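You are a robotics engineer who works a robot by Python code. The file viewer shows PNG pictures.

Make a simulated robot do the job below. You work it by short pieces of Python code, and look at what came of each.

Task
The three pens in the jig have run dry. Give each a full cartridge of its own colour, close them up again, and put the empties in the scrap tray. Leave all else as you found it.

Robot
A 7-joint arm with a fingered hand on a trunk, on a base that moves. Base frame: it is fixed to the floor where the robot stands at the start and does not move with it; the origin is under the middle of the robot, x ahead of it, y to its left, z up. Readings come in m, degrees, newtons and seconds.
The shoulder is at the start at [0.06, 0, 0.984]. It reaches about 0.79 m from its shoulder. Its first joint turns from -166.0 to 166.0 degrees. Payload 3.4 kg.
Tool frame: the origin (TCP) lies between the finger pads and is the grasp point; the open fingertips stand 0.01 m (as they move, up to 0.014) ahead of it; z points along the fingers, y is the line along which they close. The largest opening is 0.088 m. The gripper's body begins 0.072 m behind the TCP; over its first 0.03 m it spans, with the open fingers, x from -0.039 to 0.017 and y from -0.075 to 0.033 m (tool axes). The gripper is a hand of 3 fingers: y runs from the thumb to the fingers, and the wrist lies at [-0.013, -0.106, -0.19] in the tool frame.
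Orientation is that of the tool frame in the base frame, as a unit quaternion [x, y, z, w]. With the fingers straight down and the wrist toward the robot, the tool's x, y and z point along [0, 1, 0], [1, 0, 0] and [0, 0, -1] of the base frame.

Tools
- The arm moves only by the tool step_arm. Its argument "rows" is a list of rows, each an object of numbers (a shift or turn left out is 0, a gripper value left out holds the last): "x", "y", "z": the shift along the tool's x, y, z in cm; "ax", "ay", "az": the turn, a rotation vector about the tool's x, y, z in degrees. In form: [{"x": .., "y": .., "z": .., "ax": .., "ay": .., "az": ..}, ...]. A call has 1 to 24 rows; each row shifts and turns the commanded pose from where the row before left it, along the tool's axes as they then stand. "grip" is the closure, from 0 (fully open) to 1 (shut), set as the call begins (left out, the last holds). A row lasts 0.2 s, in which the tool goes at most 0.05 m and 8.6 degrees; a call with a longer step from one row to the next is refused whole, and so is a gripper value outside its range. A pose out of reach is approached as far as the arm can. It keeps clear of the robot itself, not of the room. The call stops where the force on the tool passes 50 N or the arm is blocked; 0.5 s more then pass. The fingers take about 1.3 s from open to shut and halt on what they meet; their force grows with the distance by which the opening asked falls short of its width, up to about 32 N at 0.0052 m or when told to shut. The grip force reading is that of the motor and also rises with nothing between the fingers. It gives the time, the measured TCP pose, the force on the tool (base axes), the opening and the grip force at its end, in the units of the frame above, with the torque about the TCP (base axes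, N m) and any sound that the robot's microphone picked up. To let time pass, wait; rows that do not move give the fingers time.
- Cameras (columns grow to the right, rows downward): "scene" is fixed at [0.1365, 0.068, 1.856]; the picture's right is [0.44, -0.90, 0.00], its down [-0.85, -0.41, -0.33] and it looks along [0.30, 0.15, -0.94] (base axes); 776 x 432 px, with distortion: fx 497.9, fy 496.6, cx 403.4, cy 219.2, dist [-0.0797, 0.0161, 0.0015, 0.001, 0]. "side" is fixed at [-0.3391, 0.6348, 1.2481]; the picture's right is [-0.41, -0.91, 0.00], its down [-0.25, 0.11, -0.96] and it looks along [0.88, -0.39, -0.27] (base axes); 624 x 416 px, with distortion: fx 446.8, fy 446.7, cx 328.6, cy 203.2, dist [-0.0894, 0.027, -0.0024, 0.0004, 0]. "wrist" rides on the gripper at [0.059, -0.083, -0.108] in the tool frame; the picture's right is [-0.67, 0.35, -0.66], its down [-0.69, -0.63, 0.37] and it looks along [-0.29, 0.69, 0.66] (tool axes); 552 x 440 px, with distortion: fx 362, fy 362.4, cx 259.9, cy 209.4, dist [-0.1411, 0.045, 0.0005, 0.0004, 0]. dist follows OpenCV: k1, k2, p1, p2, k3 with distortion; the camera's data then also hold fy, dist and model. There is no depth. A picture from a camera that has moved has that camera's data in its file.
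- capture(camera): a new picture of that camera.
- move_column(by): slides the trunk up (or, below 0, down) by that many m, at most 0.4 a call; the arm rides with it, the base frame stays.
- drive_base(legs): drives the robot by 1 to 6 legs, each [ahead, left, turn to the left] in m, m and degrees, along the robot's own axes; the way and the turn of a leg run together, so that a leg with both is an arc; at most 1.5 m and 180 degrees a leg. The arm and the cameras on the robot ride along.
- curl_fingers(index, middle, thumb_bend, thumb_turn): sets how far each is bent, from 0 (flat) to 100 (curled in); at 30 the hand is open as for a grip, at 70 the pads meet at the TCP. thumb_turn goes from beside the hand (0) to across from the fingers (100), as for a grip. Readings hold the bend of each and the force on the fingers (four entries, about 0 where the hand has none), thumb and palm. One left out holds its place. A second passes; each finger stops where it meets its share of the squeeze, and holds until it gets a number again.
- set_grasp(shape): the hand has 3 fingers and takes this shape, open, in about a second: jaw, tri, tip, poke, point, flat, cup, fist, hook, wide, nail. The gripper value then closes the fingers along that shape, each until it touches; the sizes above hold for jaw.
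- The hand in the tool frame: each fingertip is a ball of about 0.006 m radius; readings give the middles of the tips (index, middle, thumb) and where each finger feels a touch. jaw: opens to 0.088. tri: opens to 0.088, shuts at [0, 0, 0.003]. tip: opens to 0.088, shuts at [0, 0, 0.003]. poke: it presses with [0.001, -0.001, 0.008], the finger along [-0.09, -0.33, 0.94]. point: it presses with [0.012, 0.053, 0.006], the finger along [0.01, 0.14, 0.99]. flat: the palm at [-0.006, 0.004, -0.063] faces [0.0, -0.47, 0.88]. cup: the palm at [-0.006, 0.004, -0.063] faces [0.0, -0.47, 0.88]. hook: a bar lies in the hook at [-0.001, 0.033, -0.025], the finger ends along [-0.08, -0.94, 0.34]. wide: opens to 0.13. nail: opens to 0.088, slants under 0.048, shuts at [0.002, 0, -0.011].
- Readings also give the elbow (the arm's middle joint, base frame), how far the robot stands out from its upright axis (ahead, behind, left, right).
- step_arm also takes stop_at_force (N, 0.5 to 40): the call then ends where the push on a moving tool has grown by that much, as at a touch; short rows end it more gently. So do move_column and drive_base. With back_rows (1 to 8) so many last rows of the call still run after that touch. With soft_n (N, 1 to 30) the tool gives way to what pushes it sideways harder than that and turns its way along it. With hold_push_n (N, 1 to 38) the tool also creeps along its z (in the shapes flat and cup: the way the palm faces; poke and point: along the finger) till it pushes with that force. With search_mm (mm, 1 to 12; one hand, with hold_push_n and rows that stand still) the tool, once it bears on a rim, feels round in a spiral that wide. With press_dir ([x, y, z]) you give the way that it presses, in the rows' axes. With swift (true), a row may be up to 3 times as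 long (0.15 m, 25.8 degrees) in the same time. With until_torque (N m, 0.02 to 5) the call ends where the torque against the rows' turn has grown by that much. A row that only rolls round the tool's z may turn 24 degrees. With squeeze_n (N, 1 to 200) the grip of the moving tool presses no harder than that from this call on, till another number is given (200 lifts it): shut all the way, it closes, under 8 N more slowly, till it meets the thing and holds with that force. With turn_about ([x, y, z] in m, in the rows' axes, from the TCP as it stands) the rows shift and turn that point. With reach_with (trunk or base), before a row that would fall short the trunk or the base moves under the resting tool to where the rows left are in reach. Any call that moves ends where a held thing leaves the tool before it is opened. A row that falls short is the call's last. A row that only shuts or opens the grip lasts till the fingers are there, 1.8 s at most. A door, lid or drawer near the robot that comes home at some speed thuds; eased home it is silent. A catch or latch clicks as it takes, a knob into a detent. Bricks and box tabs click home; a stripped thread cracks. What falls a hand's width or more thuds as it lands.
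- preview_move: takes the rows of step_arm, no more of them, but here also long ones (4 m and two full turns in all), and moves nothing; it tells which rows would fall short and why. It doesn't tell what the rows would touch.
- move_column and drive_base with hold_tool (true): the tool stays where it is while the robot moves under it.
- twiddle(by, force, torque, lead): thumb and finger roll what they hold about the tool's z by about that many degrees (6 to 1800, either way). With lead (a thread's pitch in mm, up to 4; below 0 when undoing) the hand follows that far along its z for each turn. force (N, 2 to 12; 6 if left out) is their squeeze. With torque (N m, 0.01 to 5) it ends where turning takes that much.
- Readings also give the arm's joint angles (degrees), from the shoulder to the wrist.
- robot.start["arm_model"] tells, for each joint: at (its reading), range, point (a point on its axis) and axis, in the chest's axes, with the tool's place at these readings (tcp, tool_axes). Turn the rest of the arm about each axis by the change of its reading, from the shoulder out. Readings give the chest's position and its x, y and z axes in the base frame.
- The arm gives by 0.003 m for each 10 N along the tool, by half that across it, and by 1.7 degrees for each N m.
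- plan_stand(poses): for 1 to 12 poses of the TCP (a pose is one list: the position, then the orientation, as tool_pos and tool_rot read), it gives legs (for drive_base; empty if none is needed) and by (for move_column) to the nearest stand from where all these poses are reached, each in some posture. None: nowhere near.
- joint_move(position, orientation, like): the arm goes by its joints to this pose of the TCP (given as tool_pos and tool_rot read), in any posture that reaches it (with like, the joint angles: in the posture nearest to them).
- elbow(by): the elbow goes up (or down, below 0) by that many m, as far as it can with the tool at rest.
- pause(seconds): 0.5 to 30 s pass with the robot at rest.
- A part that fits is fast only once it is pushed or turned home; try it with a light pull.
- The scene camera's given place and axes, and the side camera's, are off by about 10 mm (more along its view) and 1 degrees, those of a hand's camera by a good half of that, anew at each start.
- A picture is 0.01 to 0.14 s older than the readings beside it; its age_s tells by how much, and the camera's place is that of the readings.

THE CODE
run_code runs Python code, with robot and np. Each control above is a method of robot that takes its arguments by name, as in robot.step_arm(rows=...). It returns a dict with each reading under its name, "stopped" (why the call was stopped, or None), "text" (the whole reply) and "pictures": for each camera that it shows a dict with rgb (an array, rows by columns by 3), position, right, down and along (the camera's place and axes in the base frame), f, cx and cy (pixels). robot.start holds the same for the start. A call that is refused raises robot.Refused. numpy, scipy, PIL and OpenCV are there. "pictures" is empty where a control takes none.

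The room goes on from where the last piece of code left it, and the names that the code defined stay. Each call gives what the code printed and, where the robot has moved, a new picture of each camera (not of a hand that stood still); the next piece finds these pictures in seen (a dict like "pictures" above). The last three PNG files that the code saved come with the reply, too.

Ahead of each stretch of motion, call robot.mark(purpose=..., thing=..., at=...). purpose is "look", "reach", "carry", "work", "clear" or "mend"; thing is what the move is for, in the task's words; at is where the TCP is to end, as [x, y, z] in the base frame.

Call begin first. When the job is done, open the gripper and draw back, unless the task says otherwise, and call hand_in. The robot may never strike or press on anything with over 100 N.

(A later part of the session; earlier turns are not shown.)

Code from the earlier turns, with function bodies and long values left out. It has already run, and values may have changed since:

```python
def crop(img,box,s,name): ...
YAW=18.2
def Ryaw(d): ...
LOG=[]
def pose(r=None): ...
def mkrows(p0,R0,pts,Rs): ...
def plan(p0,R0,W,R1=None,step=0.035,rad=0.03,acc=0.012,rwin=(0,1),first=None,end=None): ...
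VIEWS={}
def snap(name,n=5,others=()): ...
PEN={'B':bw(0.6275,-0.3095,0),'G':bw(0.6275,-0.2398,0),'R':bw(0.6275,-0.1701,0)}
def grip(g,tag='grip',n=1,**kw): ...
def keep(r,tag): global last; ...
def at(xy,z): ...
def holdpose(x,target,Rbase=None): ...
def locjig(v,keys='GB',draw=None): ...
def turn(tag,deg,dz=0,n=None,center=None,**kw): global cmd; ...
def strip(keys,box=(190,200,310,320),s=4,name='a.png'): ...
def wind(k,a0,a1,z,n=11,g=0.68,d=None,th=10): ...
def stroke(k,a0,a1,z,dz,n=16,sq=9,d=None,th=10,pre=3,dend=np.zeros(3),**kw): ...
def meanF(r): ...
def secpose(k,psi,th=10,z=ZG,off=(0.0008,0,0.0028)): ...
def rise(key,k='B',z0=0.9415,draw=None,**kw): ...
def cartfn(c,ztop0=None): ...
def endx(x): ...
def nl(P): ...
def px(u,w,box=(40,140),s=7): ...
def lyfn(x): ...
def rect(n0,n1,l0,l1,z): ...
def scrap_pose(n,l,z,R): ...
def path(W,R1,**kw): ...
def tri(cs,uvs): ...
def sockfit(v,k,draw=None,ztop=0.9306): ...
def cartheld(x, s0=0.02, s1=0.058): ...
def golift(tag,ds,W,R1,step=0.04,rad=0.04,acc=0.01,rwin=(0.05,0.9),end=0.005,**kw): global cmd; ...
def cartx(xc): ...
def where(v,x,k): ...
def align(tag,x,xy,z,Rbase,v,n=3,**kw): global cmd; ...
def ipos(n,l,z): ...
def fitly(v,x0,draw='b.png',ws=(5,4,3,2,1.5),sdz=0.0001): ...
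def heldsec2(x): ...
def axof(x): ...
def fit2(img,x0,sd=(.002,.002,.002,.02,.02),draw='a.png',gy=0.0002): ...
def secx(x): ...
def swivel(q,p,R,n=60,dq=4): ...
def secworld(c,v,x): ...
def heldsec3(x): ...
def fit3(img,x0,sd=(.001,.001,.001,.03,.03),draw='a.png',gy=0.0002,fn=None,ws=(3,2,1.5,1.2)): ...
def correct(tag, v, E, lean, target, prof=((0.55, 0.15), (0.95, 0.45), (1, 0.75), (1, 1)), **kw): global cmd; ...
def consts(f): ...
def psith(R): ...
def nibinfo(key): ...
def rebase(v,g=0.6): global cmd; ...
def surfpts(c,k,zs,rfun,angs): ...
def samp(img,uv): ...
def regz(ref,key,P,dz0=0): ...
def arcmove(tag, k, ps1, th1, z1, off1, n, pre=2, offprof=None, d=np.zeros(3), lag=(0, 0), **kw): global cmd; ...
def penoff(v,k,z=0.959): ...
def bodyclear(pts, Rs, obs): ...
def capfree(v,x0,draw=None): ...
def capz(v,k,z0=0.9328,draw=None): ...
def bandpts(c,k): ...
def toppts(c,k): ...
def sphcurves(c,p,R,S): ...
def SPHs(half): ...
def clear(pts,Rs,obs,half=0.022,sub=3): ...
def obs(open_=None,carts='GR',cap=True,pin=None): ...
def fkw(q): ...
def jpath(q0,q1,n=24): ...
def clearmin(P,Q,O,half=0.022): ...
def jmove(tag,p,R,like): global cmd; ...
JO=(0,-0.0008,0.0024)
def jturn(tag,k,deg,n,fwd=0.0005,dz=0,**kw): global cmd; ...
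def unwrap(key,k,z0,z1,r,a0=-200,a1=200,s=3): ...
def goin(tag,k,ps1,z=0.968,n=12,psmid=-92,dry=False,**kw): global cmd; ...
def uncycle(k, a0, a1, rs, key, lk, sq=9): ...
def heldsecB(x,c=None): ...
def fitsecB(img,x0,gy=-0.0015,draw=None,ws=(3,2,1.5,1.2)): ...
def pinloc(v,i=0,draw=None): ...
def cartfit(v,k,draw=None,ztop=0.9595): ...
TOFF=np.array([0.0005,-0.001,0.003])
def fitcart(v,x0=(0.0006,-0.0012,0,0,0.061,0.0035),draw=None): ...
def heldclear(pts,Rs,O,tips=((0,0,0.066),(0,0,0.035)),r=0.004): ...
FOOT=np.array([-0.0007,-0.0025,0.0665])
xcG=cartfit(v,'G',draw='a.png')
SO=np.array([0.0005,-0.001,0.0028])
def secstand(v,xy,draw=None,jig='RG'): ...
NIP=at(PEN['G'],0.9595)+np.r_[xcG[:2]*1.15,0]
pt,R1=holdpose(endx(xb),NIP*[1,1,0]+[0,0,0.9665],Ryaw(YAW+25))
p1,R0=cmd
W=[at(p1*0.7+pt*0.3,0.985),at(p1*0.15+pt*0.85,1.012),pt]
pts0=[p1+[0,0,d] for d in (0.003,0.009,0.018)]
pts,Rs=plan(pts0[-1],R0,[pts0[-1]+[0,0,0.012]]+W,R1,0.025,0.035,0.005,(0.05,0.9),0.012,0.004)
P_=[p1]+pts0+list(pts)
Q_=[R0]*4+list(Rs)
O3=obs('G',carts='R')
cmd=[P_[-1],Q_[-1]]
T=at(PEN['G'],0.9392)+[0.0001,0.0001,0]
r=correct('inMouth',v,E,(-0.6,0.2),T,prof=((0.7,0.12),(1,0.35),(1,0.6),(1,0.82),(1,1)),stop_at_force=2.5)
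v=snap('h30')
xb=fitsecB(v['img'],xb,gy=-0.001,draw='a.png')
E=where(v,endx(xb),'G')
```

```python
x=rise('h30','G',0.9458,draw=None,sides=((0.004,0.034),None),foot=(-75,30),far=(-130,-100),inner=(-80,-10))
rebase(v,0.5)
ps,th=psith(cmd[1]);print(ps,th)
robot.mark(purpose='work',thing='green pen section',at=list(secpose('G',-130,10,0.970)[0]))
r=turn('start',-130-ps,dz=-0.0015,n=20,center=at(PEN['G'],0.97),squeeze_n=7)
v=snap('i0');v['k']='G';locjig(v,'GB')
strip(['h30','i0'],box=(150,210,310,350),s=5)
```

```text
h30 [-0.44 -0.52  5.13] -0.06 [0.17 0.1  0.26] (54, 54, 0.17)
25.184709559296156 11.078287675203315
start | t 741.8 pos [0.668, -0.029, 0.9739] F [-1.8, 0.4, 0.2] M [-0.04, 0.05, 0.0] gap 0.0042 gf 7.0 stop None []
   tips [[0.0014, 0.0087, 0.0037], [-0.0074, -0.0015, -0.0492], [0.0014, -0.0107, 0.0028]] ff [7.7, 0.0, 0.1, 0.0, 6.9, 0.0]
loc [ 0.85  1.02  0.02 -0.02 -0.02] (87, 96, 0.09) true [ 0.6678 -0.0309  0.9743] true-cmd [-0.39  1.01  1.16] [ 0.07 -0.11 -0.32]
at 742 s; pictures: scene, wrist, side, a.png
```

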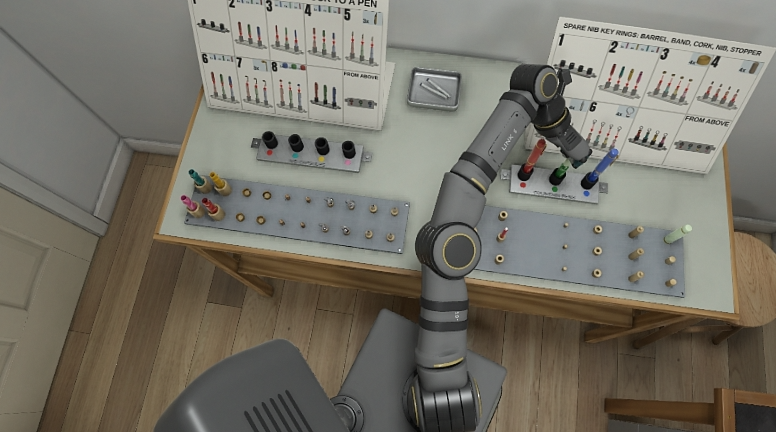

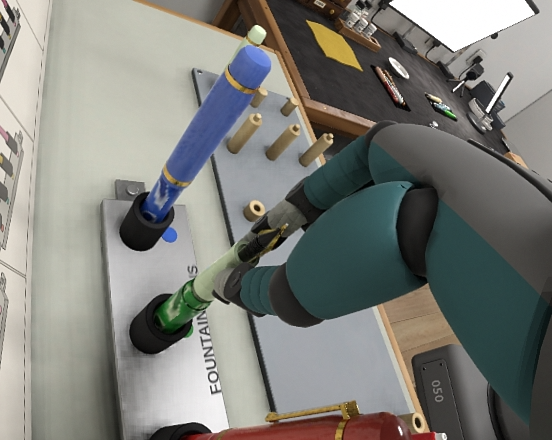

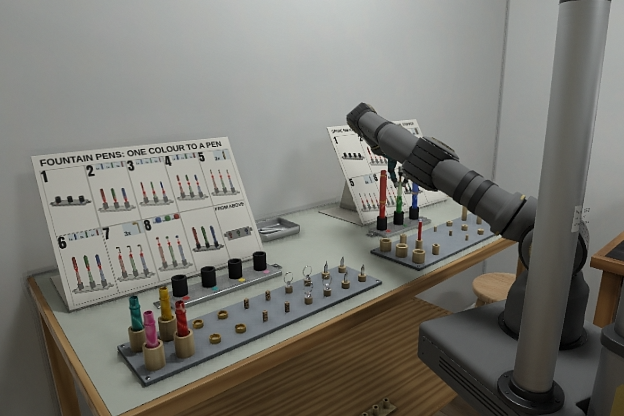

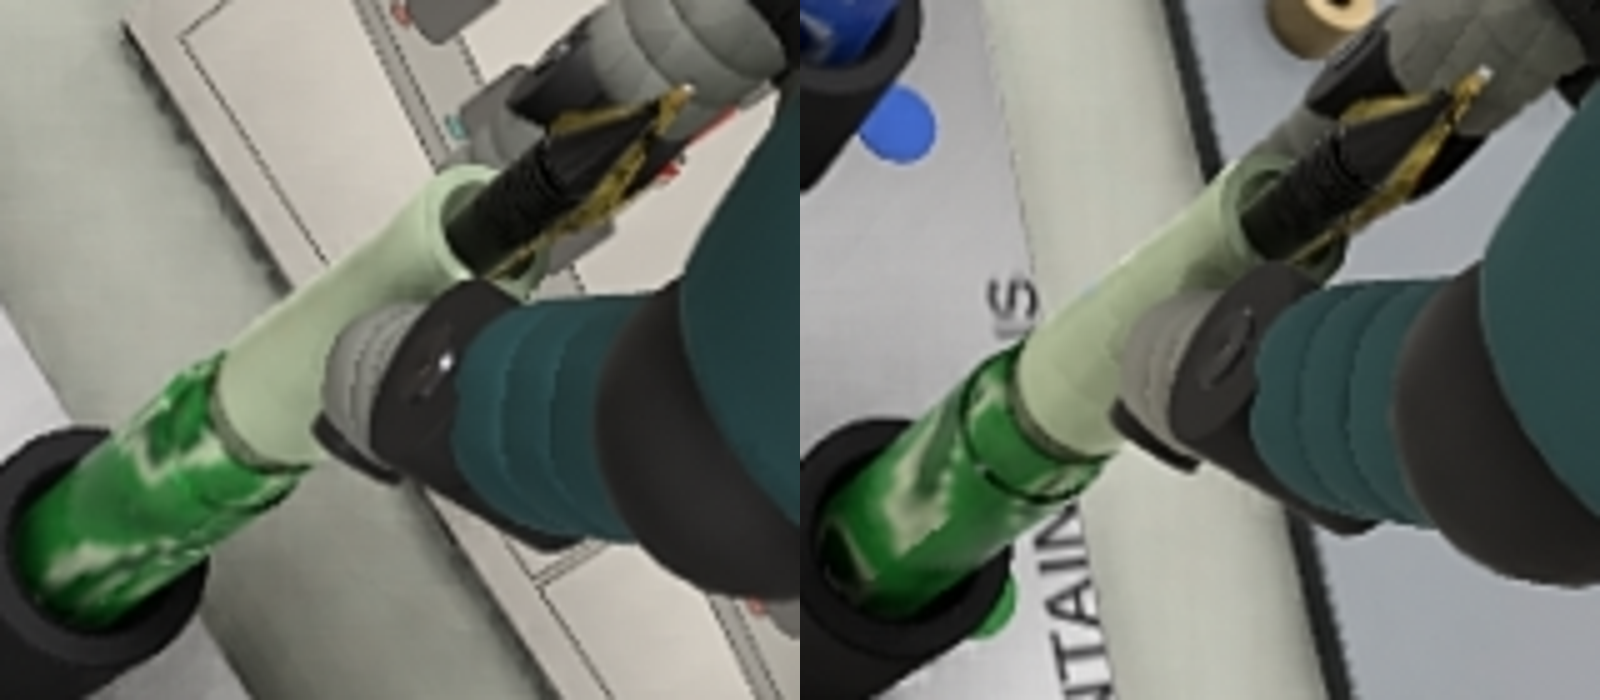

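```python
def cwcycle(k,a0,a1,rs,key,lk,sq=9,aend=None,**kw):
    # wind back from a1 (low) to a0 (high), look, and make one clockwise stroke
    z=0.9657+rs;aend=a1 if aend is None else aend
    robot.mark(purpose='work',thing={'G':'green','R':'red'}[k]+' pen section',at=list(secpose(k,aend,10,z)[0]))
    r=wind(k,a1,a0,z,n=13)
    if r['stopped'] or 'short' in r['text']: print(r['text'][:300]);return None
    v=snap(key);v['k']=k;locjig(v,lk);rebase(v,0.5)
    x=rise(key,k,0.9412+rs)
    r=stroke(k,a0,aend,z,-0.0009*abs(aend-a0)/160,n=int(np.ceil(abs(aend-a0)/8.05)),sq=sq,pre=4,**kw)
    if r['stopped'] or 'short' in r['text'] or np.linalg.norm(r['wrist_force'])>7: print(r['text'][:300]);return None
    return x
rs=0.0045;keys=[]
for i in range(1,5):
    key='i%d'%i;x=cwcycle('G',30,-130,rs,key,'RG');keys.append(key)
    if x is None: break
    rs-=0.0005
strip([k for k in keys if k in VIEWS],box=(150,210,310,350),s=3)
```

```text
wind | t 745.2 pos [0.6725, -0.0313, 0.9723] F [-0.2, -0.6, 0.1] M [0.05, -0.03, 0.0] gap 0.0288 gf 0.1 stop None []
   err [ 0.5  1.4 -0.5] [ 0.2  0.2 -0.2] q [5.9, 42.5, -19.5, 54.8, 51.5, 81.4, -71.2] tips [[0.0005, 0.0198, 0.0033], [0.0009, -0.0209, 0.0032]] ff [0.1, 0.1, 0.0, 0.1, 0.0, 0.1]
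loc [-0.77  0.5  -0.5   0.   -0.01] (96, 96, 0.07) true [ 0.6711 -0.0312  0.9735] true-cmd [-0.88  1.46  0.69] [ 0.22  0.13 -0.07]
i1 [-0.35 -0.34  4.07] -0.1 [0.18 0.11 0.28] (53, 54, 0.15)
stroke | t 750.7 pos [0.6708, -0.0296, 0.9724] F [-2.1, 0.4, 0.5] M [-0.01, -0.03, -0.03] gap 0.0103 gf 9.4 stop None []
   err [1.  1.7 0.5] [ 0.1 -0.1 -0.2] q [-32.1, 63.3, -72.7, 42.0, 21.3, 97.6, 101.5] tips [[0.0016, 0.0102, 0.0024], [0.0, -0.0106, 0.0024]] ff [7.5, 0.0, 0.1, 0.0, 7.5, 0.0]
wind | t 755.0 pos [0.6725, -0.032, 0.9754] F [0.0, -0.1, 0.1] M [0.06, 0.03, 0.0] gap 0.0301 gf 0.2 stop None []
   err [0.5 0.7 3.1] [-0.2 -0.1 -0.3] q [6.2, 42.5, -19.4, 54.4, 51.2, 81.5, -71.2] tips [[0.0004, 0.0197, 0.0028], [-0.0002, -0.0199, 0.002]] ff [0.1, 0.0, 0.1, 0.0, 0.0, 0.1]
loc [ 0.36  2.5   0.98  0.01 -0.01] (96, 96, 0.08) true [ 0.6713 -0.0341  0.9749] true-cmd [-0.66 -1.39  2.58] [-0.14 -0.07 -0.16]
i2 [-0.56 -0.57  4.1 ] -0.18 [0.17 0.1  0.27] (54, 54, 0.19)
stroke | t 760.2 pos [0.6706, -0.0284, 0.9713] F [-2.8, 1.2, -0.9] M [0.01, 0.03, 0.01] gap 0.0089 gf 8.9 stop None []
   err [ 0.8  2.9 -0.1] [ 0.1 -0.3 -0.2] q [-32.3, 62.6, -71.6, 42.6, 20.3, 97.1, 101.9] tips [[0.0012, 0.0108, 0.0034], [0.0003, -0.0096, 0.0025]] ff [7.5, 0.1, 0.0, 0.0, 7.7, 0.1]
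wind | t 764.5 pos [0.673, -0.0307, 0.9721] F [0.2, 0.6, -0.7] M [0.03, -0.01, 0.01] gap 0.0286 gf 0.0 stop None []
   err [1.  2.  0.3] [ 0.1  0.  -0.2] q [6.8, 42.4, -18.0, 54.7, 50.5, 81.0, -71.1] tips [[-0.0001, 0.0197, 0.0033], [0.0, -0.0204, 0.0024]] ff [0.1, 0.0, 0.0, 0.1, 0.1, 0.0]
loc [ 1.41  1.13 -1.23 -0.   -0.  ] (96, 96, 0.07) true [ 0.6717 -0.0325  0.9733] true-cmd [-0.25  0.2   1.48] [ 0.16 -0.   -0.15]
i3 [-0.53 -0.55  3.53] -0.13 [0.17 0.1  0.28] (54, 54, 0.21)
stroke | t 769.8 pos [0.6707, -0.0297, 0.9727] F [-1.6, 0.0, 0.0] M [0.02, 0.0, 0.0] gap 0.0086 gf 3.9 stop None []
   err [0.9 1.6 1.8] [ 0.1 -0.1 -0.2] q [-31.7, 62.2, -69.7, 42.3, 18.5, 97.0, 102.4] tips [[0.0008, 0.0099, 0.0023], [0.0003, -0.0107, 0.0028]] ff [3.5, 0.0, 0.0, 0.1, 3.4, 0.0]
wind | t 774.2 pos [0.6717, -0.0319, 0.9711] F [0.6, 0.2, 0.9] M [-0.01, -0.01, -0.01] gap 0.0277 gf 0.1 stop None []
   err [-0.3  0.8 -0.2] [ 0.4  0.2 -0.2] q [7.6, 42.4, -16.8, 54.7, 49.9, 80.9, -71.1] tips [[0.0006, 0.02, 0.0033], [0.0003, -0.0202, 0.0032]] ff [0.0, 0.0, 0.1, 0.0, 0.1, 0.1]
loc [ 0.46  1.66 -0.22  0.02 -0.02] (96, 96, 0.12) true [ 0.6709 -0.0333  0.9726] true-cmd [-1.04 -0.67  1.33] [0.23 0.05 0.07]
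i4 [-0.4  -0.17  3.04] -0.15 [0.17 0.11 0.27] (53, 54, 0.16)
stroke | t 779.7 pos [0.6709, -0.0295, 0.9715] F [-1.0, 0.8, 0.0] M [-0.03, 0.02, 0.0] gap 0.0055 gf 3.4 stop None []
   err [1.1 1.8 1.1] [-0.2 -0.  -0.2] q [-32.3, 61.9, -69.6, 43.2, 18.1, 96.5, 102.5] tips [[0.0011, 0.0105, 0.0034], [-0.0003, -0.0093, 0.0021]] ff [6.9, 0.0, 0.1, 0.0, 6.7, 0.0]
at 780 s; pictures: scene, wrist, side, a.png
```

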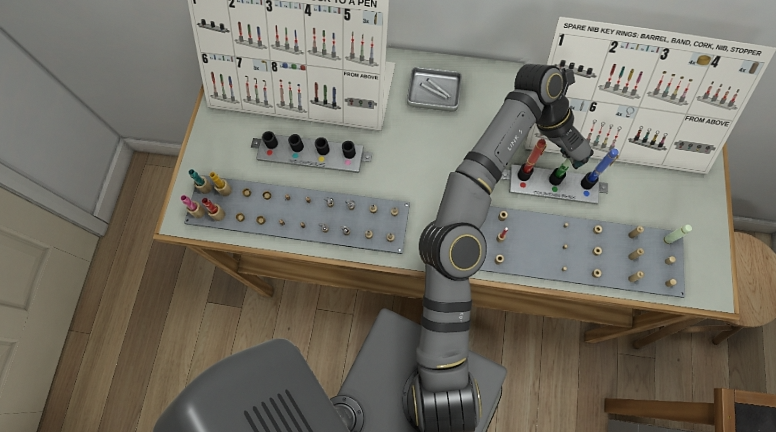

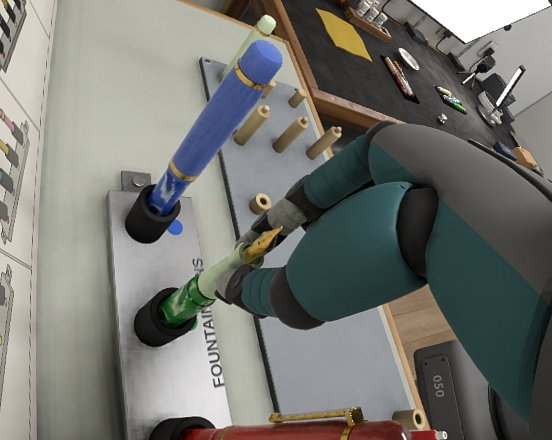

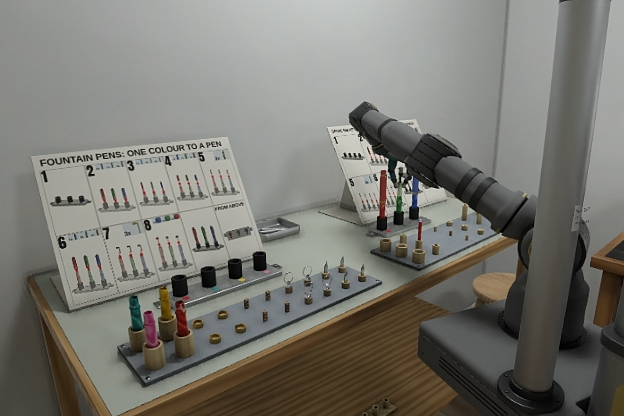

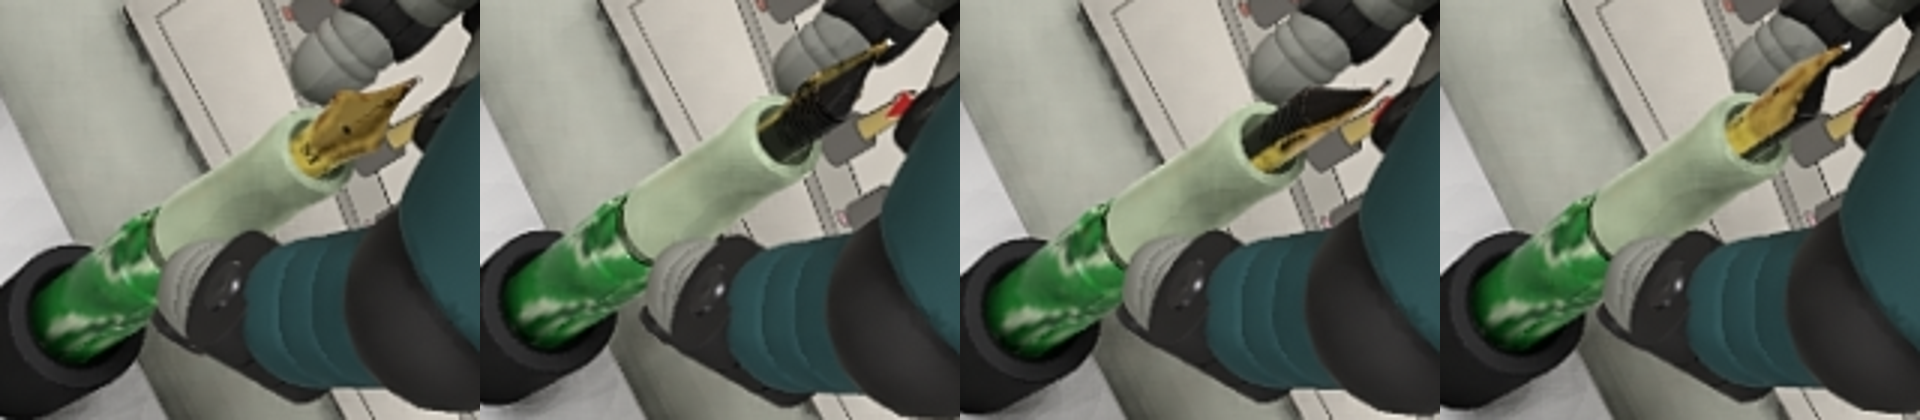

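```python
rs=0.0026;keys=[]
for i in range(5,9):
    key='i%d'%i;x=cwcycle('G',30,-130,rs,key,'RG');keys.append(key)
    if x is None: break
    rs-=0.00047
strip([k for k in keys if k in VIEWS],box=(150,210,310,350),s=3)
```

```text
wind | t 784.3 pos [0.6721, -0.0319, 0.9736] F [0.1, -0.9, -0.2] M [0.03, -0.01, 0.03] gap 0.0256 gf 0.1 stop None []
   err [0.1 0.8 2.7] [-0.1 -0.1 -0.2] q [7.0, 42.1, -17.6, 55.1, 50.1, 80.7, -71.2] tips [[0.0002, 0.0203, 0.0037], [-0.0006, -0.0203, 0.0037]] ff [0.0, 0.1, 0.1, 0.0, 0.1, 0.0]
loc [ 1.11  1.82  1.46  0.02 -0.  ] (96, 96, 0.07) true [ 0.671  -0.0335  0.9727] true-cmd [-0.94 -0.83  1.8 ] [-0.01 -0.09 -0.22]
i5 [-0.43 -0.54  2.72] -0.12 [0.17 0.1  0.27] (54, 54, 0.15)
stroke | t 789.5 pos [0.6715, -0.03, 0.9712] F [-0.1, -2.9, 1.2] M [-0.03, 0.01, -0.01] gap 0.007 gf 4.8 stop None []
   err [1.7 1.3 1.2] [ 0.2 -0.1 -0.1] q [-31.9, 61.8, -69.0, 43.0, 17.8, 96.5, 102.5] tips [[0.0015, 0.0093, 0.0036], [-0.0005, -0.0105, 0.0024]] ff [5.5, 0.0, 0.1, 0.0, 3.3, 0.1]
wind | t 793.8 pos [0.6717, -0.0322, 0.9711] F [1.0, 0.7, -0.9] M [-0.02, -0.01, -0.01] gap 0.0291 gf 0.1 stop None []
   err [-0.3  0.5  0.7] [ 0.1  0.  -0.1] q [9.0, 41.9, -13.7, 55.2, 47.5, 79.8, -70.6] tips [[0.0004, 0.0201, 0.0027], [-0.0009, -0.0213, 0.0025]] ff [0.0, 0.0, 0.0, 0.0, 0.0, 0.0]
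loc [ 0.56  1.7   0.01 -0.   -0.02] (96, 96, 0.07) true [ 0.6708 -0.0335  0.9713] true-cmd [-1.19 -0.8   0.85] [0.13 0.09 0.  ]
i6 [-0.21 -0.51  1.74] -0.12 [0.16 0.1  0.26] (54, 54, 0.13)
stroke | t 799.1 pos [0.6707, -0.0304, 0.9712] F [-0.2, -3.1, -0.5] M [-0.07, 0.03, 0.01] gap 0.0062 gf 9.3 stop None []
   err [0.9 0.9 1.7] [-0.1  0.2 -0.4] q [-31.2, 61.7, -67.6, 41.7, 16.6, 97.5, 103.2] tips [[0.0015, 0.009, 0.0035], [0.0013, -0.0102, 0.0024]] ff [9.9, 0.0, 0.0, 0.1, 7.2, 0.0]
wind | t 803.5 pos [0.6719, -0.0307, 0.971] F [-0.7, 0.0, -0.1] M [0.01, 0.0, 0.0] gap 0.0285 gf 0.1 stop None []
   err [-0.1  2.   1. ] [ 0.   0.2 -0.2] q [8.5, 42.1, -14.6, 54.9, 48.1, 80.1, -70.4] tips [[-0.0004, 0.0207, 0.0043], [0.0008, -0.0209, 0.002]] ff [0.1, 0.0, 0.0, 0.0, 0.0, 0.0]
loc [ 0.27  1.94  0.72  0.02 -0.01] (96, 96, 0.07) true [ 0.6708 -0.0326  0.9717] true-cmd [-1.13  0.09  1.72] [ 0.15  0.23 -0.06]
i7 [-0.35 -0.36  1.73] -0.11 [0.17 0.11 0.27] (54, 54, 0.14)
stroke | t 808.8 pos [0.6693, -0.0294, 0.9702] F [-3.1, -0.3, -0.2] M [-0.03, 0.0, 0.0] gap 0.0061 gf 9.0 stop None []
   err [-0.5  1.9  1.1] [-0.4 -0.1 -0.4] q [-32.0, 61.2, -67.2, 43.4, 15.7, 96.2, 103.6] tips [[0.0003, 0.008, 0.0042], [-0.0003, -0.0113, 0.0021]] ff [9.2, 0.1, 0.1, 0.0, 8.0, 0.1]
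wind | t 813.1 pos [0.6701, -0.032, 0.971] F [-0.5, 0.3, -0.7] M [-0.01, 0.03, 0.0] gap 0.0304 gf 0.1 stop None []
   err [-1.9  0.7  1.5] [-0.4 -0.  -0.2] q [8.3, 41.4, -14.7, 56.1, 47.8, 79.5, -71.0] tips [[-0.0001, 0.021, 0.0033], [-0.0005, -0.0209, 0.0018]] ff [0.0, 0.1, 0.0, 0.0, 0.1, 0.0]
loc [ 1.01  1.87 -0.7   0.   -0.02] (96, 96, 0.09) true [ 0.6696 -0.0329  0.9711] true-cmd [-2.32 -0.24  1.6 ] [-0.3  -0.16  0.  ]
i8 [-0.14 -0.15  0.8 ] -0.15 [0.18 0.11 0.27] (53, 54, 0.17)
stroke | t 818.3 pos [0.6698, -0.0287, 0.9697] F [-4.2, 1.7, -0.4] M [0.0, -0.02, 0.01] gap 0.0068 gf 9.1 stop None []
   err [-0.   2.6  1.1] [-0.2 -0.1 -0.2] q [-31.8, 61.2, -66.9, 43.1, 15.7, 96.2, 103.7] tips [[0.0012, 0.0089, 0.0034], [0.0005, -0.0101, 0.002]] ff [7.9, 0.1, 0.0, 0.0, 7.9, 0.1]
at 818 s; pictures: scene, wrist, side, a.png
```

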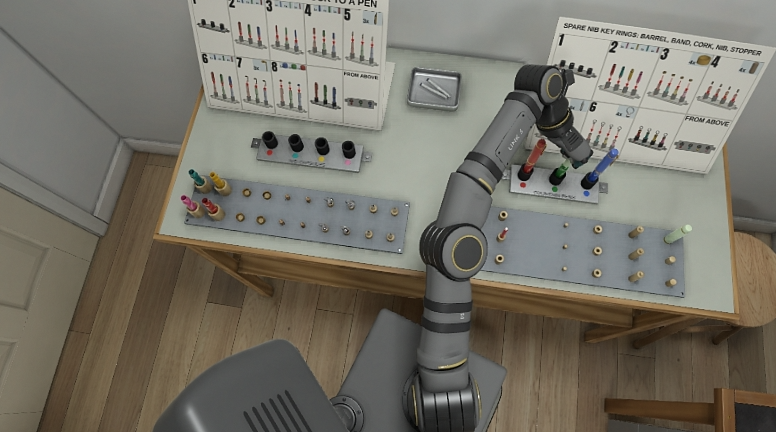

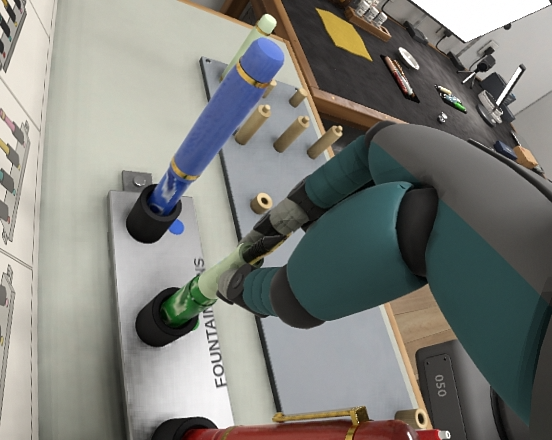

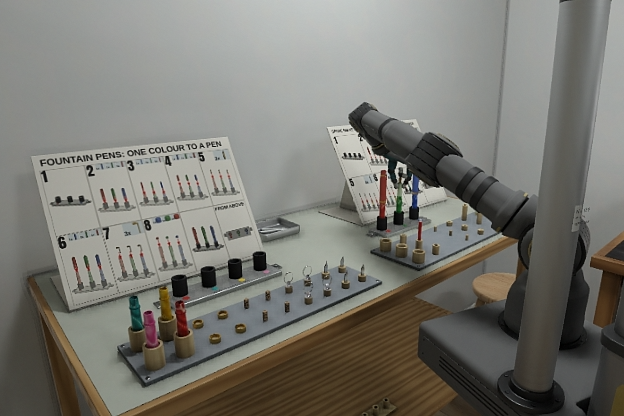

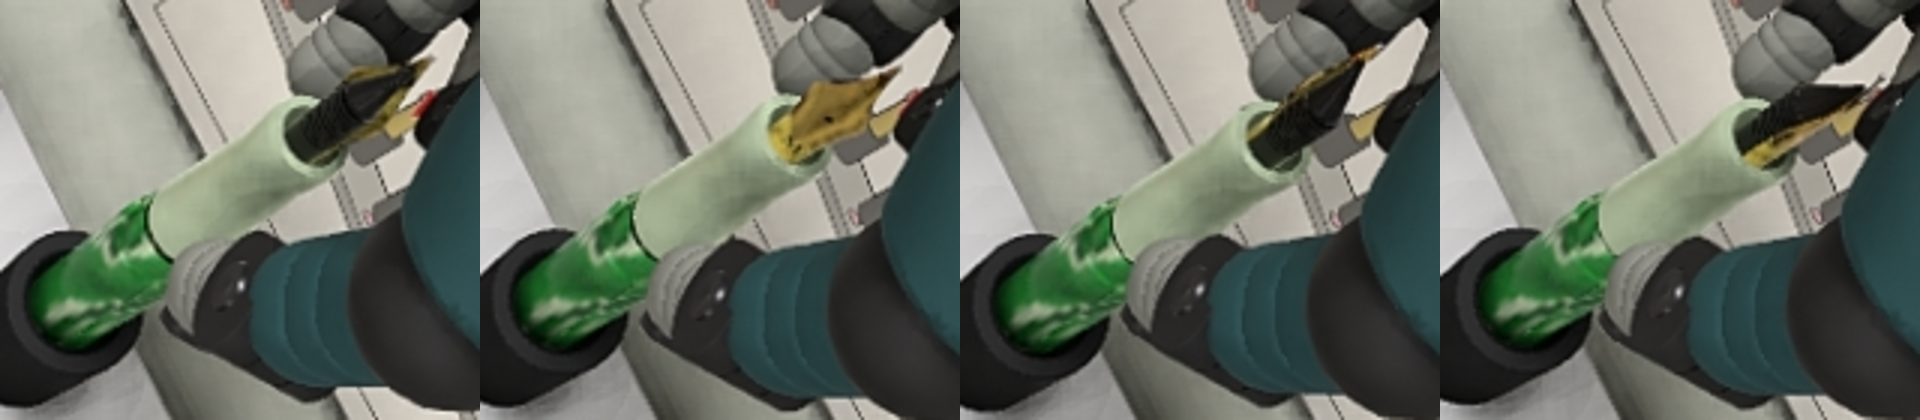

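```python
z=0.9662
robot.mark(purpose='work',thing='green pen section',at=list(secpose('G',-130,10,z)[0]))
r=wind('G',-130,30,z,n=13,g=0.73)
v=snap('i9');v['k']='G';locjig(v,'RG');rebase(v,0.6);x=rise('i9','G',0.9416)
r=stroke('G',30,-130,z,-0.0008,n=19,sq=10,pre=5,stop_at_force=6.5)
v=snap('i10');v['k']='G';locjig(v,'GB');print(psith(pose(r)[1]),r['touch'])
strip(['i9','i10'],box=(150,210,310,350),s=5)
```

```text
wind | t 823.0 pos [0.6721, -0.0318, 0.9708] F [0.6, -0.3, 0.0] M [-0.01, 0.0, 0.01] gap 0.0219 gf 0.1 stop None []
   err [0.1 0.9 2. ] [-0.1  0.1 -0. ] q [9.3, 42.2, -13.2, 55.0, 47.2, 79.6, -70.5] tips [[-0.0002, 0.0172, 0.004], [0.0006, -0.0181, 0.0029]] ff [0.1, 0.0, 0.0, 0.0, 0.0, 0.1]
loc [ 0.8   0.38 -0.65  0.01 -0.01] (96, 96, 0.07) true [ 0.6714 -0.0334  0.9708] true-cmd [-0.58 -0.78  1.99] [ 0.05  0.02 -0.15]
i9 [-0.37 -0.36  0.4 ] -0.11 [0.17 0.11 0.27] (54, 54, 0.16)
stroke | t 828.3 pos [0.6707, -0.0303, 0.9692] F [-2.9, -2.2, 0.0] M [-0.02, -0.03, 0.05] gap 0.0063 gf 10.3 stop None []
   err [0.9 1.  1.2] [-0.2 -0.4 -0.2] q [-31.9, 60.7, -65.9, 43.8, 14.7, 95.6, 104.0] tips [[0.0012, 0.009, 0.0036], [-0.0011, -0.0096, 0.0011]] ff [11.2, 0.1, 0.1, 0.0, 9.4, 0.0]
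loc [ 0.13  1.84 -0.36  0.06  0.01] (88, 96, 0.09) true [ 0.6702 -0.0316  0.9694] true-cmd [ 0.37 -0.22  1.42] [-0.23 -0.28 -0.18]
(np.float64(-130.1955062095433), np.float64(10.414864533400207)) [[0.0006, 0.0062, 0.0036], None, [-0.0005, -0.0059, 0.0022]]
at 828 s; pictures: scene, wrist, side, a.png
```

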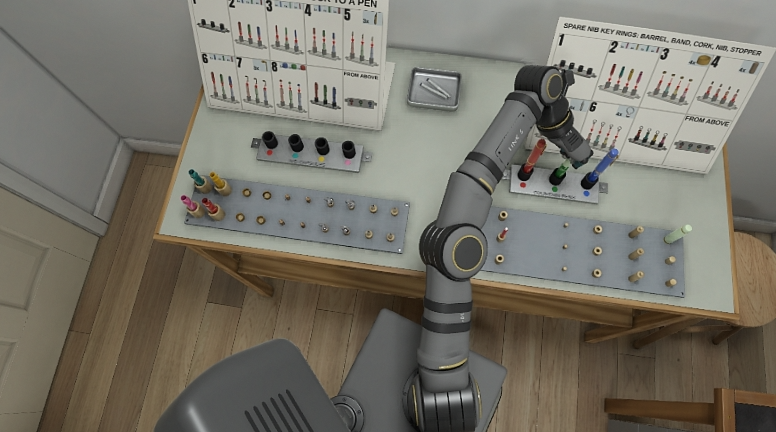

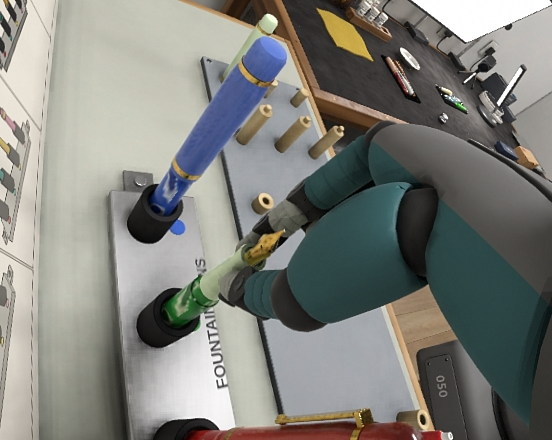

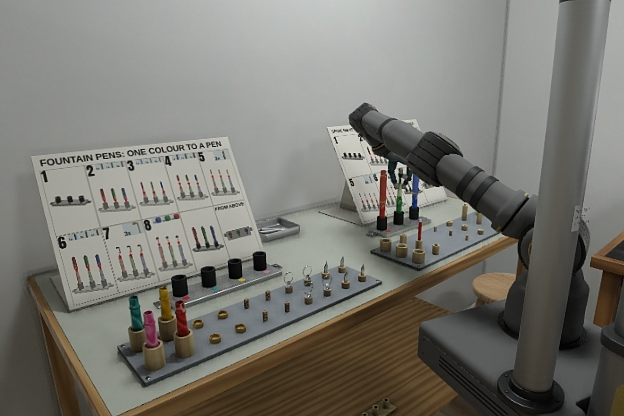

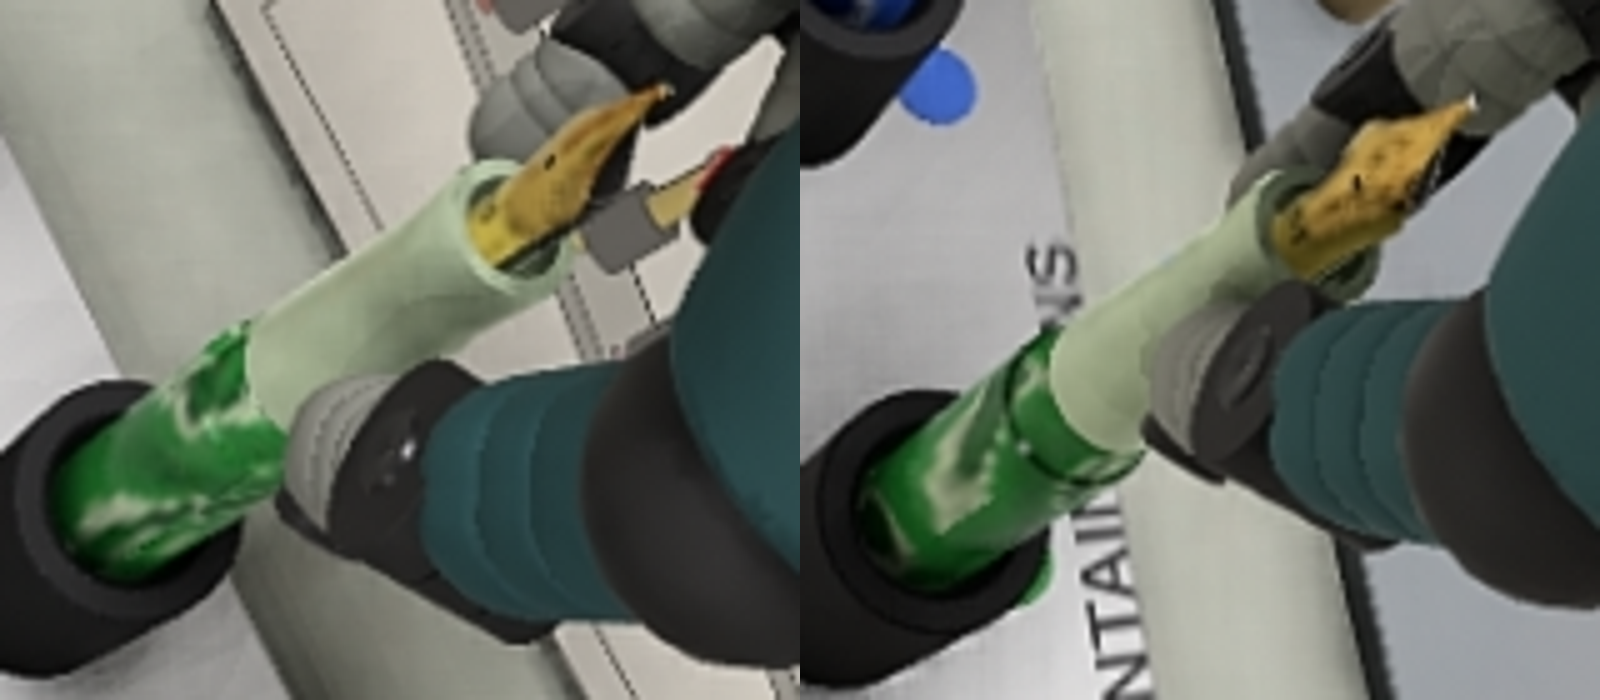

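```python
import inspect
print(len(LOG))
for i,(t,r) in list(enumerate(LOG))[-110:]:
    p,R=pose(r)
    print(i,t,r['clock'],np.round(nl(p),4),round(p[2],4),np.round(psith(R),0),round(r['finger_gap'],4),np.round(r['joint angles']).astype(int).tolist())
```

```text
[37, 50, -6, 52, 41, 63, -72]
189 toPen 531.2 [ 0.6297 -0.3056] 1.0598 [-0.  0.] 0.0108 [13, 32, -8, 53, 28, 66, -41]
190 overNib 533.2 [ 0.6315 -0.3042] 1.0297 [ 0. -0.] 0.0113 [13, 31, -7, 60, 29, 61, -44]
191 down 535.8 [ 0.6308 -0.302 ] 0.9842 [ 0. -1.] 0.0056 [10, 29, -10, 71, 33, 52, -50]
192 regrip 538.4 [ 0.6291 -0.3077] 0.9866 [-0. -0.] 0.0334 [11, 31, -10, 68, 32, 54, -49]
193 grip 539.9 [ 0.6299 -0.308 ] 0.9856 [-0.  0.] 0.0095 [11, 31, -10, 68, 32, 54, -49]
194 press 541.5 [ 0.6284 -0.3064] 0.9832 [-0. -0.] 0.0083 [11, 31, -10, 69, 33, 53, -50]
195 try 542.4 [ 0.6292 -0.3066] 0.9838 [-0.  0.] 0.008 [11, 30, -10, 69, 32, 53, -49]
196 try 543.5 [ 0.6291 -0.3078] 0.9838 [-0. -0.] 0.0068 [11, 31, -10, 69, 32, 54, -49]
197 grip 545.8 [ 0.6293 -0.3072] 0.9839 [-0.  0.] 0.0448 [11, 31, -10, 69, 32, 53, -49]
198 toCapG 547.4 [ 0.6292 -0.2365] 0.9853 [0. 0.] 0.0441 [3, 22, -9, 82, 29, 47, -43]
199 grip 549.6 [ 0.6294 -0.2366] 0.9849 [0. 0.] 0.0115 [3, 22, -9, 82, 29, 47, -43]
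200 pull 551.1 [ 0.6297 -0.2367] 0.9981 [0. 0.] 0.0107 [3, 21, -9, 80, 28, 49, -42]
201 toPeg 554.9 [ 0.5259 -0.4836] 0.9458 [-0. -1.] 0.0107 [35, 48, -10, 48, 42, 68, -69]
202 onPeg 556.8 [ 0.5265 -0.4837] 0.9121 [ 0. -1.] 0.0107 [36, 48, -8, 55, 44, 62, -75]
203 open 558.2 [ 0.5265 -0.4836] 0.9123 [ 0. -1.] 0.0339 [36, 48, -8, 55, 44, 62, -75]
204 toA 562.4 [ 0.4844 -0.3498] 0.9901 [-60.  35.] 0.0341 [23, 1, -14, 115, 53, 31, -22]
205 wristUp 564.2 [ 0.5566 -0.2202] 0.9831 [-97.  64.] 0.0342 [0, -4, 8, 138, 63, -38, 31]
206 in 565.9 [ 0.6263 -0.2394] 0.9598 [-106.   73.] 0.0319 [-7, 19, 4, 121, 63, -54, 43]
207 grip 567.8 [ 0.6266 -0.2392] 0.9593 [-106.   73.] 0.007 [-7, 19, 4, 121, 63, -54, 43]
208 loosen 570.8 [ 0.6292 -0.2406] 0.958 [-60.  73.] 0.0057 [21, 19, 4, 122, -40, -42, 104]
209 back 576.8 [ 0.6266 -0.2374] 0.9584 [-108.   73.] 0.028 [-8, 20, 5, 120, 66, -56, 41]
210 grip 578.8 [ 0.6266 -0.2401] 0.9584 [-108.   73.] 0.0057 [-8, 20, 5, 120, 66, -55, 41]
211 loosen 581.5 [ 0.6283 -0.2394] 0.9575 [-58.  73.] 0.0052 [22, 19, 4, 121, -44, -43, 105]
212 back 586.9 [ 0.5662 -0.2627] 1.0016 [-74.  64.] 0.0334 [20, -2, 3, 132, -31, -22, 99]
213 wristDown 588.6 [ 0.5401 -0.2392] 0.9884 [-78.  22.] 0.0334 [-3, -4, -5, 116, -38, 36, 91]
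214 tip 589.5 [ 0.5408 -0.2404] 0.987 [-78.  22.] 0.0813 [-3, -3, -5, 116, -38, 36, 90]
215 in 592.8 [ 0.629  -0.2381] 0.9701 [-130.   10.] 0.03 [-12, 49, -7, 43, -31, 99, 120]
216 stroke 598.1 [ 0.6285 -0.2412] 0.9696 [30. 10.] 0.007 [35, 46, 38, 55, 10, 72, -57]
217 wind 603.3 [ 0.6268 -0.2377] 0.9699 [-130.   10.] 0.0264 [-13, 48, -9, 45, -30, 97, 120]
218 stroke 608.4 [ 0.6301 -0.2404] 0.9685 [30. 10.] 0.008 [35, 46, 38, 55, 9, 72, -56]
219 wind 612.7 [ 0.6272 -0.2379] 0.9695 [-130.   10.] 0.0265 [-14, 49, -12, 43, -28, 98, 119]
220 stroke 617.9 [ 0.6278 -0.2393] 0.97 [30. 10.] 0.0058 [34, 45, 36, 56, 12, 72, -58]
221 wind 622.1 [ 0.6263 -0.239 ] 0.9698 [-130.   10.] 0.0307 [-14, 48, -12, 45, -28, 97, 120]
222 stroke 627.3 [ 0.629  -0.2398] 0.9704 [30. 10.] 0.0081 [34, 46, 36, 55, 11, 72, -57]
223 wind 631.6 [ 0.6279 -0.2395] 0.9716 [-130.   10.] 0.0278 [-14, 49, -14, 43, -27, 98, 118]
224 stroke 636.8 [ 0.6301 -0.239 ] 0.9714 [30. 10.] 0.0048 [34, 46, 36, 54, 12, 73, -57]
225 wind 642.0 [ 0.6287 -0.2368] 0.9706 [-130.   10.] 0.0291 [-15, 49, -14, 43, -26, 98, 118]
226 stroke 647.5 [ 0.6292 -0.2403] 0.9726 [30. 10.] 0.0056 [33, 45, 34, 54, 14, 74, -58]
227 wind 651.9 [ 0.6262 -0.2383] 0.9712 [-130.   10.] 0.0274 [-16, 48, -16, 44, -26, 97, 118]
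228 stroke 657.1 [ 0.6294 -0.2399] 0.9736 [30. 10.] 0.0051 [33, 45, 33, 55, 14, 73, -58]
229 wind 661.4 [ 0.626  -0.2378] 0.973 [-130.   10.] 0.0291 [-16, 49, -17, 44, -25, 97, 118]
230 stroke 666.6 [ 0.63   -0.2411] 0.9733 [30. 10.] 0.0071 [32, 45, 32, 54, 15, 73, -59]
231 wind 671.2 [ 0.6281 -0.2396] 0.9721 [-130.   10.] 0.0305 [-16, 49, -17, 43, -24, 97, 117]
232 stroke 676.4 [ 0.6304 -0.2406] 0.9738 [30. 10.] 0.0089 [32, 45, 31, 54, 16, 74, -59]
233 wind 680.7 [ 0.6281 -0.2377] 0.9729 [-130.   10.] 0.0228 [-16, 49, -18, 43, -24, 97, 118]
234 stroke 686.1 [ 0.6293 -0.2409] 0.9741 [ 0. 10.] 0.0024 [32, 28, 25, 78, 19, 49, -37]
235 lift 688.2 [ 0.6315 -0.2409] 1.0019 [ 0. 10.] 0.0029 [27, 31, 22, 66, 13, 61, -29]
236 toPin 690.8 [ 0.5265 -0.2686] 0.9116 [0. 9.] 0.0039 [47, 18, 25, 104, 34, 42, -62]
237 align 691.9 [ 0.5253 -0.266 ] 0.9072 [ 0. 10.] 0.0039 [49, 17, 27, 107, 39, 40, -67]
238 onPin 693.8 [ 0.5265 -0.2682] 0.8941 [ 0. 10.] 0.0039 [50, 19, 27, 108, 41, 38, -70]
239 open 695.2 [ 0.5266 -0.2682] 0.8941 [ 0. 10.] 0.0317 [50, 19, 27, 108, 41, 38, -70]
240 toEmpty 697.8 [ 0.6288 -0.2387] 0.9651 [-0. -0.] 0.0289 [27, 23, 22, 85, 11, 40, -34]
241 down 699.0 [ 0.6291 -0.2391] 0.9511 [-0. -0.] 0.0195 [27, 24, 22, 86, 11, 38, -34]
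242 grip 700.4 [ 0.6291 -0.2388] 0.9509 [-0. -0.] 0.0045 [27, 24, 22, 86, 11, 38, -34]
243 lift 702.2 [ 0.6306 -0.2385] 1.0152 [-0.  0.] 0.0046 [26, 22, 22, 77, 10, 49, -31]
244 toScrap 706.0 [0.8186 0.0212] 0.9065 [-38.  58.] 0.005 [4, 52, 34, 76, 27, -6, 15]
245 lay 707.4 [0.8148 0.0238] 0.8899 [-38.  58.] 0.005 [6, 55, 37, 77, 24, -9, 15]
246 open 709.1 [0.8148 0.0239] 0.8898 [-38.  58.] 0.0289 [6, 55, 37, 77, 24, -9, 15]
247 toFull 712.8 [ 0.5236 -0.1321] 0.938 [-20.  -0.] 0.029 [-27, -8, -20, 126, -18, 25, 22]
248 down 714.1 [ 0.5233 -0.1283] 0.9219 [-20.  -0.] 0.0214 [-26, -6, -19, 128, -20, 22, 24]
249 grip 717.1 [ 0.5247 -0.1286] 0.9222 [-20.  -0.] 0.0 [-26, -6, -19, 128, -19, 22, 24]
250 toPen 720.4 [ 0.6297 -0.2383] 1.0156 [-5.  0.] 0.0 [-14, 22, -31, 79, 34, 51, -39]
251 insert 724.2 [ 0.6307 -0.2388] 0.9505 [-5.  0.] 0.001 [-12, 23, -27, 89, 40, 39, -47]
252 open 725.6 [ 0.6307 -0.2388] 0.9505 [-5.  0.] 0.0284 [-12, 23, -27, 89, 40, 39, -47]
253 toSec 728.2 [ 0.5246 -0.2661] 0.906 [-0. 10.] 0.0289 [2, 18, -26, 106, 55, 50, -75]
254 down 729.5 [ 0.5244 -0.2659] 0.8943 [-0. 10.] 0.0251 [3, 19, -25, 106, 57, 48, -77]
255 grip 731.0 [ 0.5243 -0.2659] 0.8945 [-0. 10.] 0.005 [3, 19, -26, 106, 57, 48, -77]
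256 toPen 734.0 [ 0.6289 -0.2409] 1.0002 [25. 10.] 0.0051 [6, 39, -19, 57, 52, 79, -67]
257 down 736.1 [ 0.6291 -0.2411] 0.9795 [25. 10.] 0.0051 [5, 39, -21, 60, 54, 78, -71]
258 inMouth 737.3 [ 0.6309 -0.2403] 0.9754 [25. 11.] 0.0051 [5, 40, -21, 59, 54, 78, -70]
259 start 741.8 [ 0.6255 -0.2362] 0.9739 [-130.   11.] 0.0042 [-34, 64, -74, 44, 20, 97, 102]
260 wind 745.2 [ 0.6291 -0.2398] 0.9723 [30. 10.] 0.0288 [6, 42, -20, 55, 52, 81, -71]
261 stroke 750.7 [ 0.628  -0.2376] 0.9724 [-130.   10.] 0.0103 [-32, 63, -73, 42, 21, 98, 102]
262 wind 755.0 [ 0.6289 -0.2404] 0.9754 [30. 10.] 0.0301 [6, 42, -19, 54, 51, 82, -71]
263 stroke 760.2 [ 0.6282 -0.2364] 0.9713 [-130.   10.] 0.0089 [-32, 63, -72, 43, 20, 97, 102]
264 wind 764.5 [ 0.6297 -0.2394] 0.9721 [30. 10.] 0.0286 [7, 42, -18, 55, 50, 81, -71]
265 stroke 769.8 [ 0.6279 -0.2377] 0.9727 [-130.   10.] 0.0086 [-32, 62, -70, 42, 18, 97, 102]
266 wind 774.2 [ 0.6281 -0.2401] 0.9711 [30. 10.] 0.0277 [8, 42, -17, 55, 50, 81, -71]
267 stroke 779.7 [ 0.6281 -0.2376] 0.9715 [-130.   10.] 0.0055 [-32, 62, -70, 43, 18, 96, 102]
268 wind 784.3 [ 0.6285 -0.2402] 0.9736 [30. 10.] 0.0256 [7, 42, -18, 55, 50, 81, -71]
269 stroke 789.5 [ 0.6285 -0.2382] 0.9712 [-130.   10.] 0.007 [-32, 62, -69, 43, 18, 96, 102]
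270 wind 793.8 [ 0.628  -0.2404] 0.9711 [30. 10.] 0.0291 [9, 42, -14, 55, 48, 80, -71]
271 stroke 799.1 [ 0.6277 -0.2384] 0.9712 [-130.   10.] 0.0062 [-31, 62, -68, 42, 17, 98, 103]
272 wind 803.5 [ 0.6287 -0.239 ] 0.971 [30. 10.] 0.0285 [8, 42, -15, 55, 48, 80, -70]
273 stroke 808.8 [ 0.6266 -0.237 ] 0.9702 [-130.   10.] 0.0061 [-32, 61, -67, 43, 16, 96, 104]
274 wind 813.1 [ 0.6266 -0.2397] 0.971 [30. 10.] 0.0304 [8, 41, -15, 56, 48, 80, -71]
275 stroke 818.3 [ 0.6273 -0.2365] 0.9697 [-130.   10.] 0.0068 [-32, 61, -67, 43, 16, 96, 104]
276 wind 823.0 [ 0.6285 -0.2401] 0.9708 [30. 10.] 0.0219 [9, 42, -13, 55, 47, 80, -70]
277 stroke 828.3 [ 0.6277 -0.2383] 0.9692 [-130.   10.] 0.0063 [-32, 61, -66, 44, 15, 96, 104]
at 828 s; pictures: none, as the robot has not moved
```

```python
for i,(t,r) in list(enumerate(LOG))[168:190]:
    p,R=pose(r)
    print(i,t,r['clock'],np.round(nl(p),4),round(p[2],4),np.round(psith(R),0),round(r['finger_gap'],4),np.round(r['joint angles']).astype(int).tolist(),r['moment'],r['stopped'])
print(JO,SO,TOFF,FOOT)
```

```text
168 wind 466.0 [ 0.6296 -0.3104] 0.9681 [15. 10.] 0.0309 [12, 48, -24, 46, 55, 79, -63] [0.04, 0.01, 0.0] None
169 stroke 470.2 [ 0.6262 -0.3083] 0.9678 [-115.   10.] 0.0102 [-31, 62, -77, 53, 26, 80, 81] [0.03, 0.06, 0.0] None
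170 wind 474.3 [ 0.6283 -0.3103] 0.9692 [15. 10.] 0.0293 [12, 47, -23, 48, 54, 78, -63] [-0.01, 0.01, -0.03] None
171 stroke 478.1 [ 0.6279 -0.3091] 0.9675 [-55.  10.] 0.0067 [-30, 33, -55, 84, 31, 39, 11] [-0.02, -0.01, 0.0] None
172 stroke 480.7 [ 0.6271 -0.3064] 0.9673 [-115.   10.] 0.0064 [-31, 62, -77, 53, 26, 80, 81] [-0.03, 0.03, 0.01] None
173 wind 485.0 [ 0.6288 -0.31  ] 0.9669 [15. 10.] 0.0254 [12, 48, -22, 46, 53, 79, -62] [0.02, -0.01, 0.0] None
174 stroke 486.9 [ 0.6301 -0.3119] 0.9679 [10. 10.] 0.0039 [10, 44, -22, 54, 53, 73, -61] [0.02, -0.01, -0.01] stopped in row 8: the torque grew by the amount asked; the commanded pose is now the measured one
175 stroke 489.2 [ 0.628  -0.3101] 0.9681 [-45.  10.] 0.0041 [-20, 29, -44, 83, 33, 38, -3] [0.0, 0.0, 0.01] None
176 stroke 492.0 [ 0.6253 -0.3083] 0.9665 [-115.   10.] 0.0022 [-31, 61, -74, 54, 23, 79, 82] [-0.03, 0.01, 0.02] None
177 level 498.1 [ 0.6175 -0.3279] 0.9643 [-30.  75.] 0.0398 [39, 46, 6, 77, 84, 69, -40] [-0.02, 0.02, -0.02] None
178 jaw 499.0 [ 0.6176 -0.328 ] 0.9644 [-30.  75.] 0.0808 [39, 46, 6, 77, 84, 69, -40] [-0.02, 0.02, -0.02] None
179 in 500.6 [ 0.6291 -0.3112] 0.9601 [-30.  75.] 0.0357 [37, 45, 7, 80, 86, 66, -42] [0.02, 0.0, 0.01] None
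180 grip 502.7 [ 0.6297 -0.3095] 0.9574 [-30.  75.] 0.0057 [37, 45, 7, 80, 86, 66, -42] [-0.06, -0.05, -0.02] None
181 tighten 505.1 [ 0.6319 -0.3075] 0.9587 [-60.  75.] 0.0056 [35, 28, 11, 110, 126, 44, -69] [0.0, 0.03, 0.0] None
182 regrip 511.9 [ 0.628  -0.3124] 0.9581 [-35.  75.] 0.026 [38, 42, 8, 86, 90, 62, -45] [0.03, 0.02, 0.03] None
183 grip 513.3 [ 0.6279 -0.312 ] 0.958 [-35.  75.] 0.0052 [38, 42, 8, 86, 90, 62, -45] [-0.05, 0.06, -0.02] None
184 tighten 516.6 [ 0.6284 -0.3094] 0.9596 [-55.  75.] 0.005 [37, 30, 11, 107, 117, 46, -63] [0.01, 0.05, 0.1] stopped in row 8: the torque grew by the amount asked; the commanded pose is now the measured one
185 try 517.4 [ 0.6281 -0.3093] 0.9607 [-55.  75.] 0.005 [37, 29, 11, 107, 117, 46, -63] [-0.01, 0.04, 0.05] None
186 toCap 524.8 [ 0.5248 -0.4841] 0.9326 [-0.  0.] 0.0463 [37, 49, -7, 48, 40, 66, -70] [-0.01, 0.0, 0.01] None
187 down 526.2 [ 0.5245 -0.4841] 0.9093 [-0.  0.] 0.0349 [37, 50, -6, 52, 41, 63, -72] [0.0, 0.01, 0.01] None
188 grip 527.7 [ 0.5247 -0.484 ] 0.9095 [-0.  0.] 0.012 [37, 50, -6, 52, 41, 63, -72] [-0.01, 0.01, 0.0] None
189 toPen 531.2 [ 0.6297 -0.3056] 1.0598 [-0.  0.] 0.0108 [13, 32, -8, 53, 28, 66, -41] [-0.01, 0.03, 0.01] None
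(0, -0.0008, 0.0024) [ 0.0005 -0.001   0.0028] [ 0.0005 -0.001   0.003 ] [-0.0007 -0.0025  0.0665]
at 828 s; pictures: none, as the robot has not moved
```

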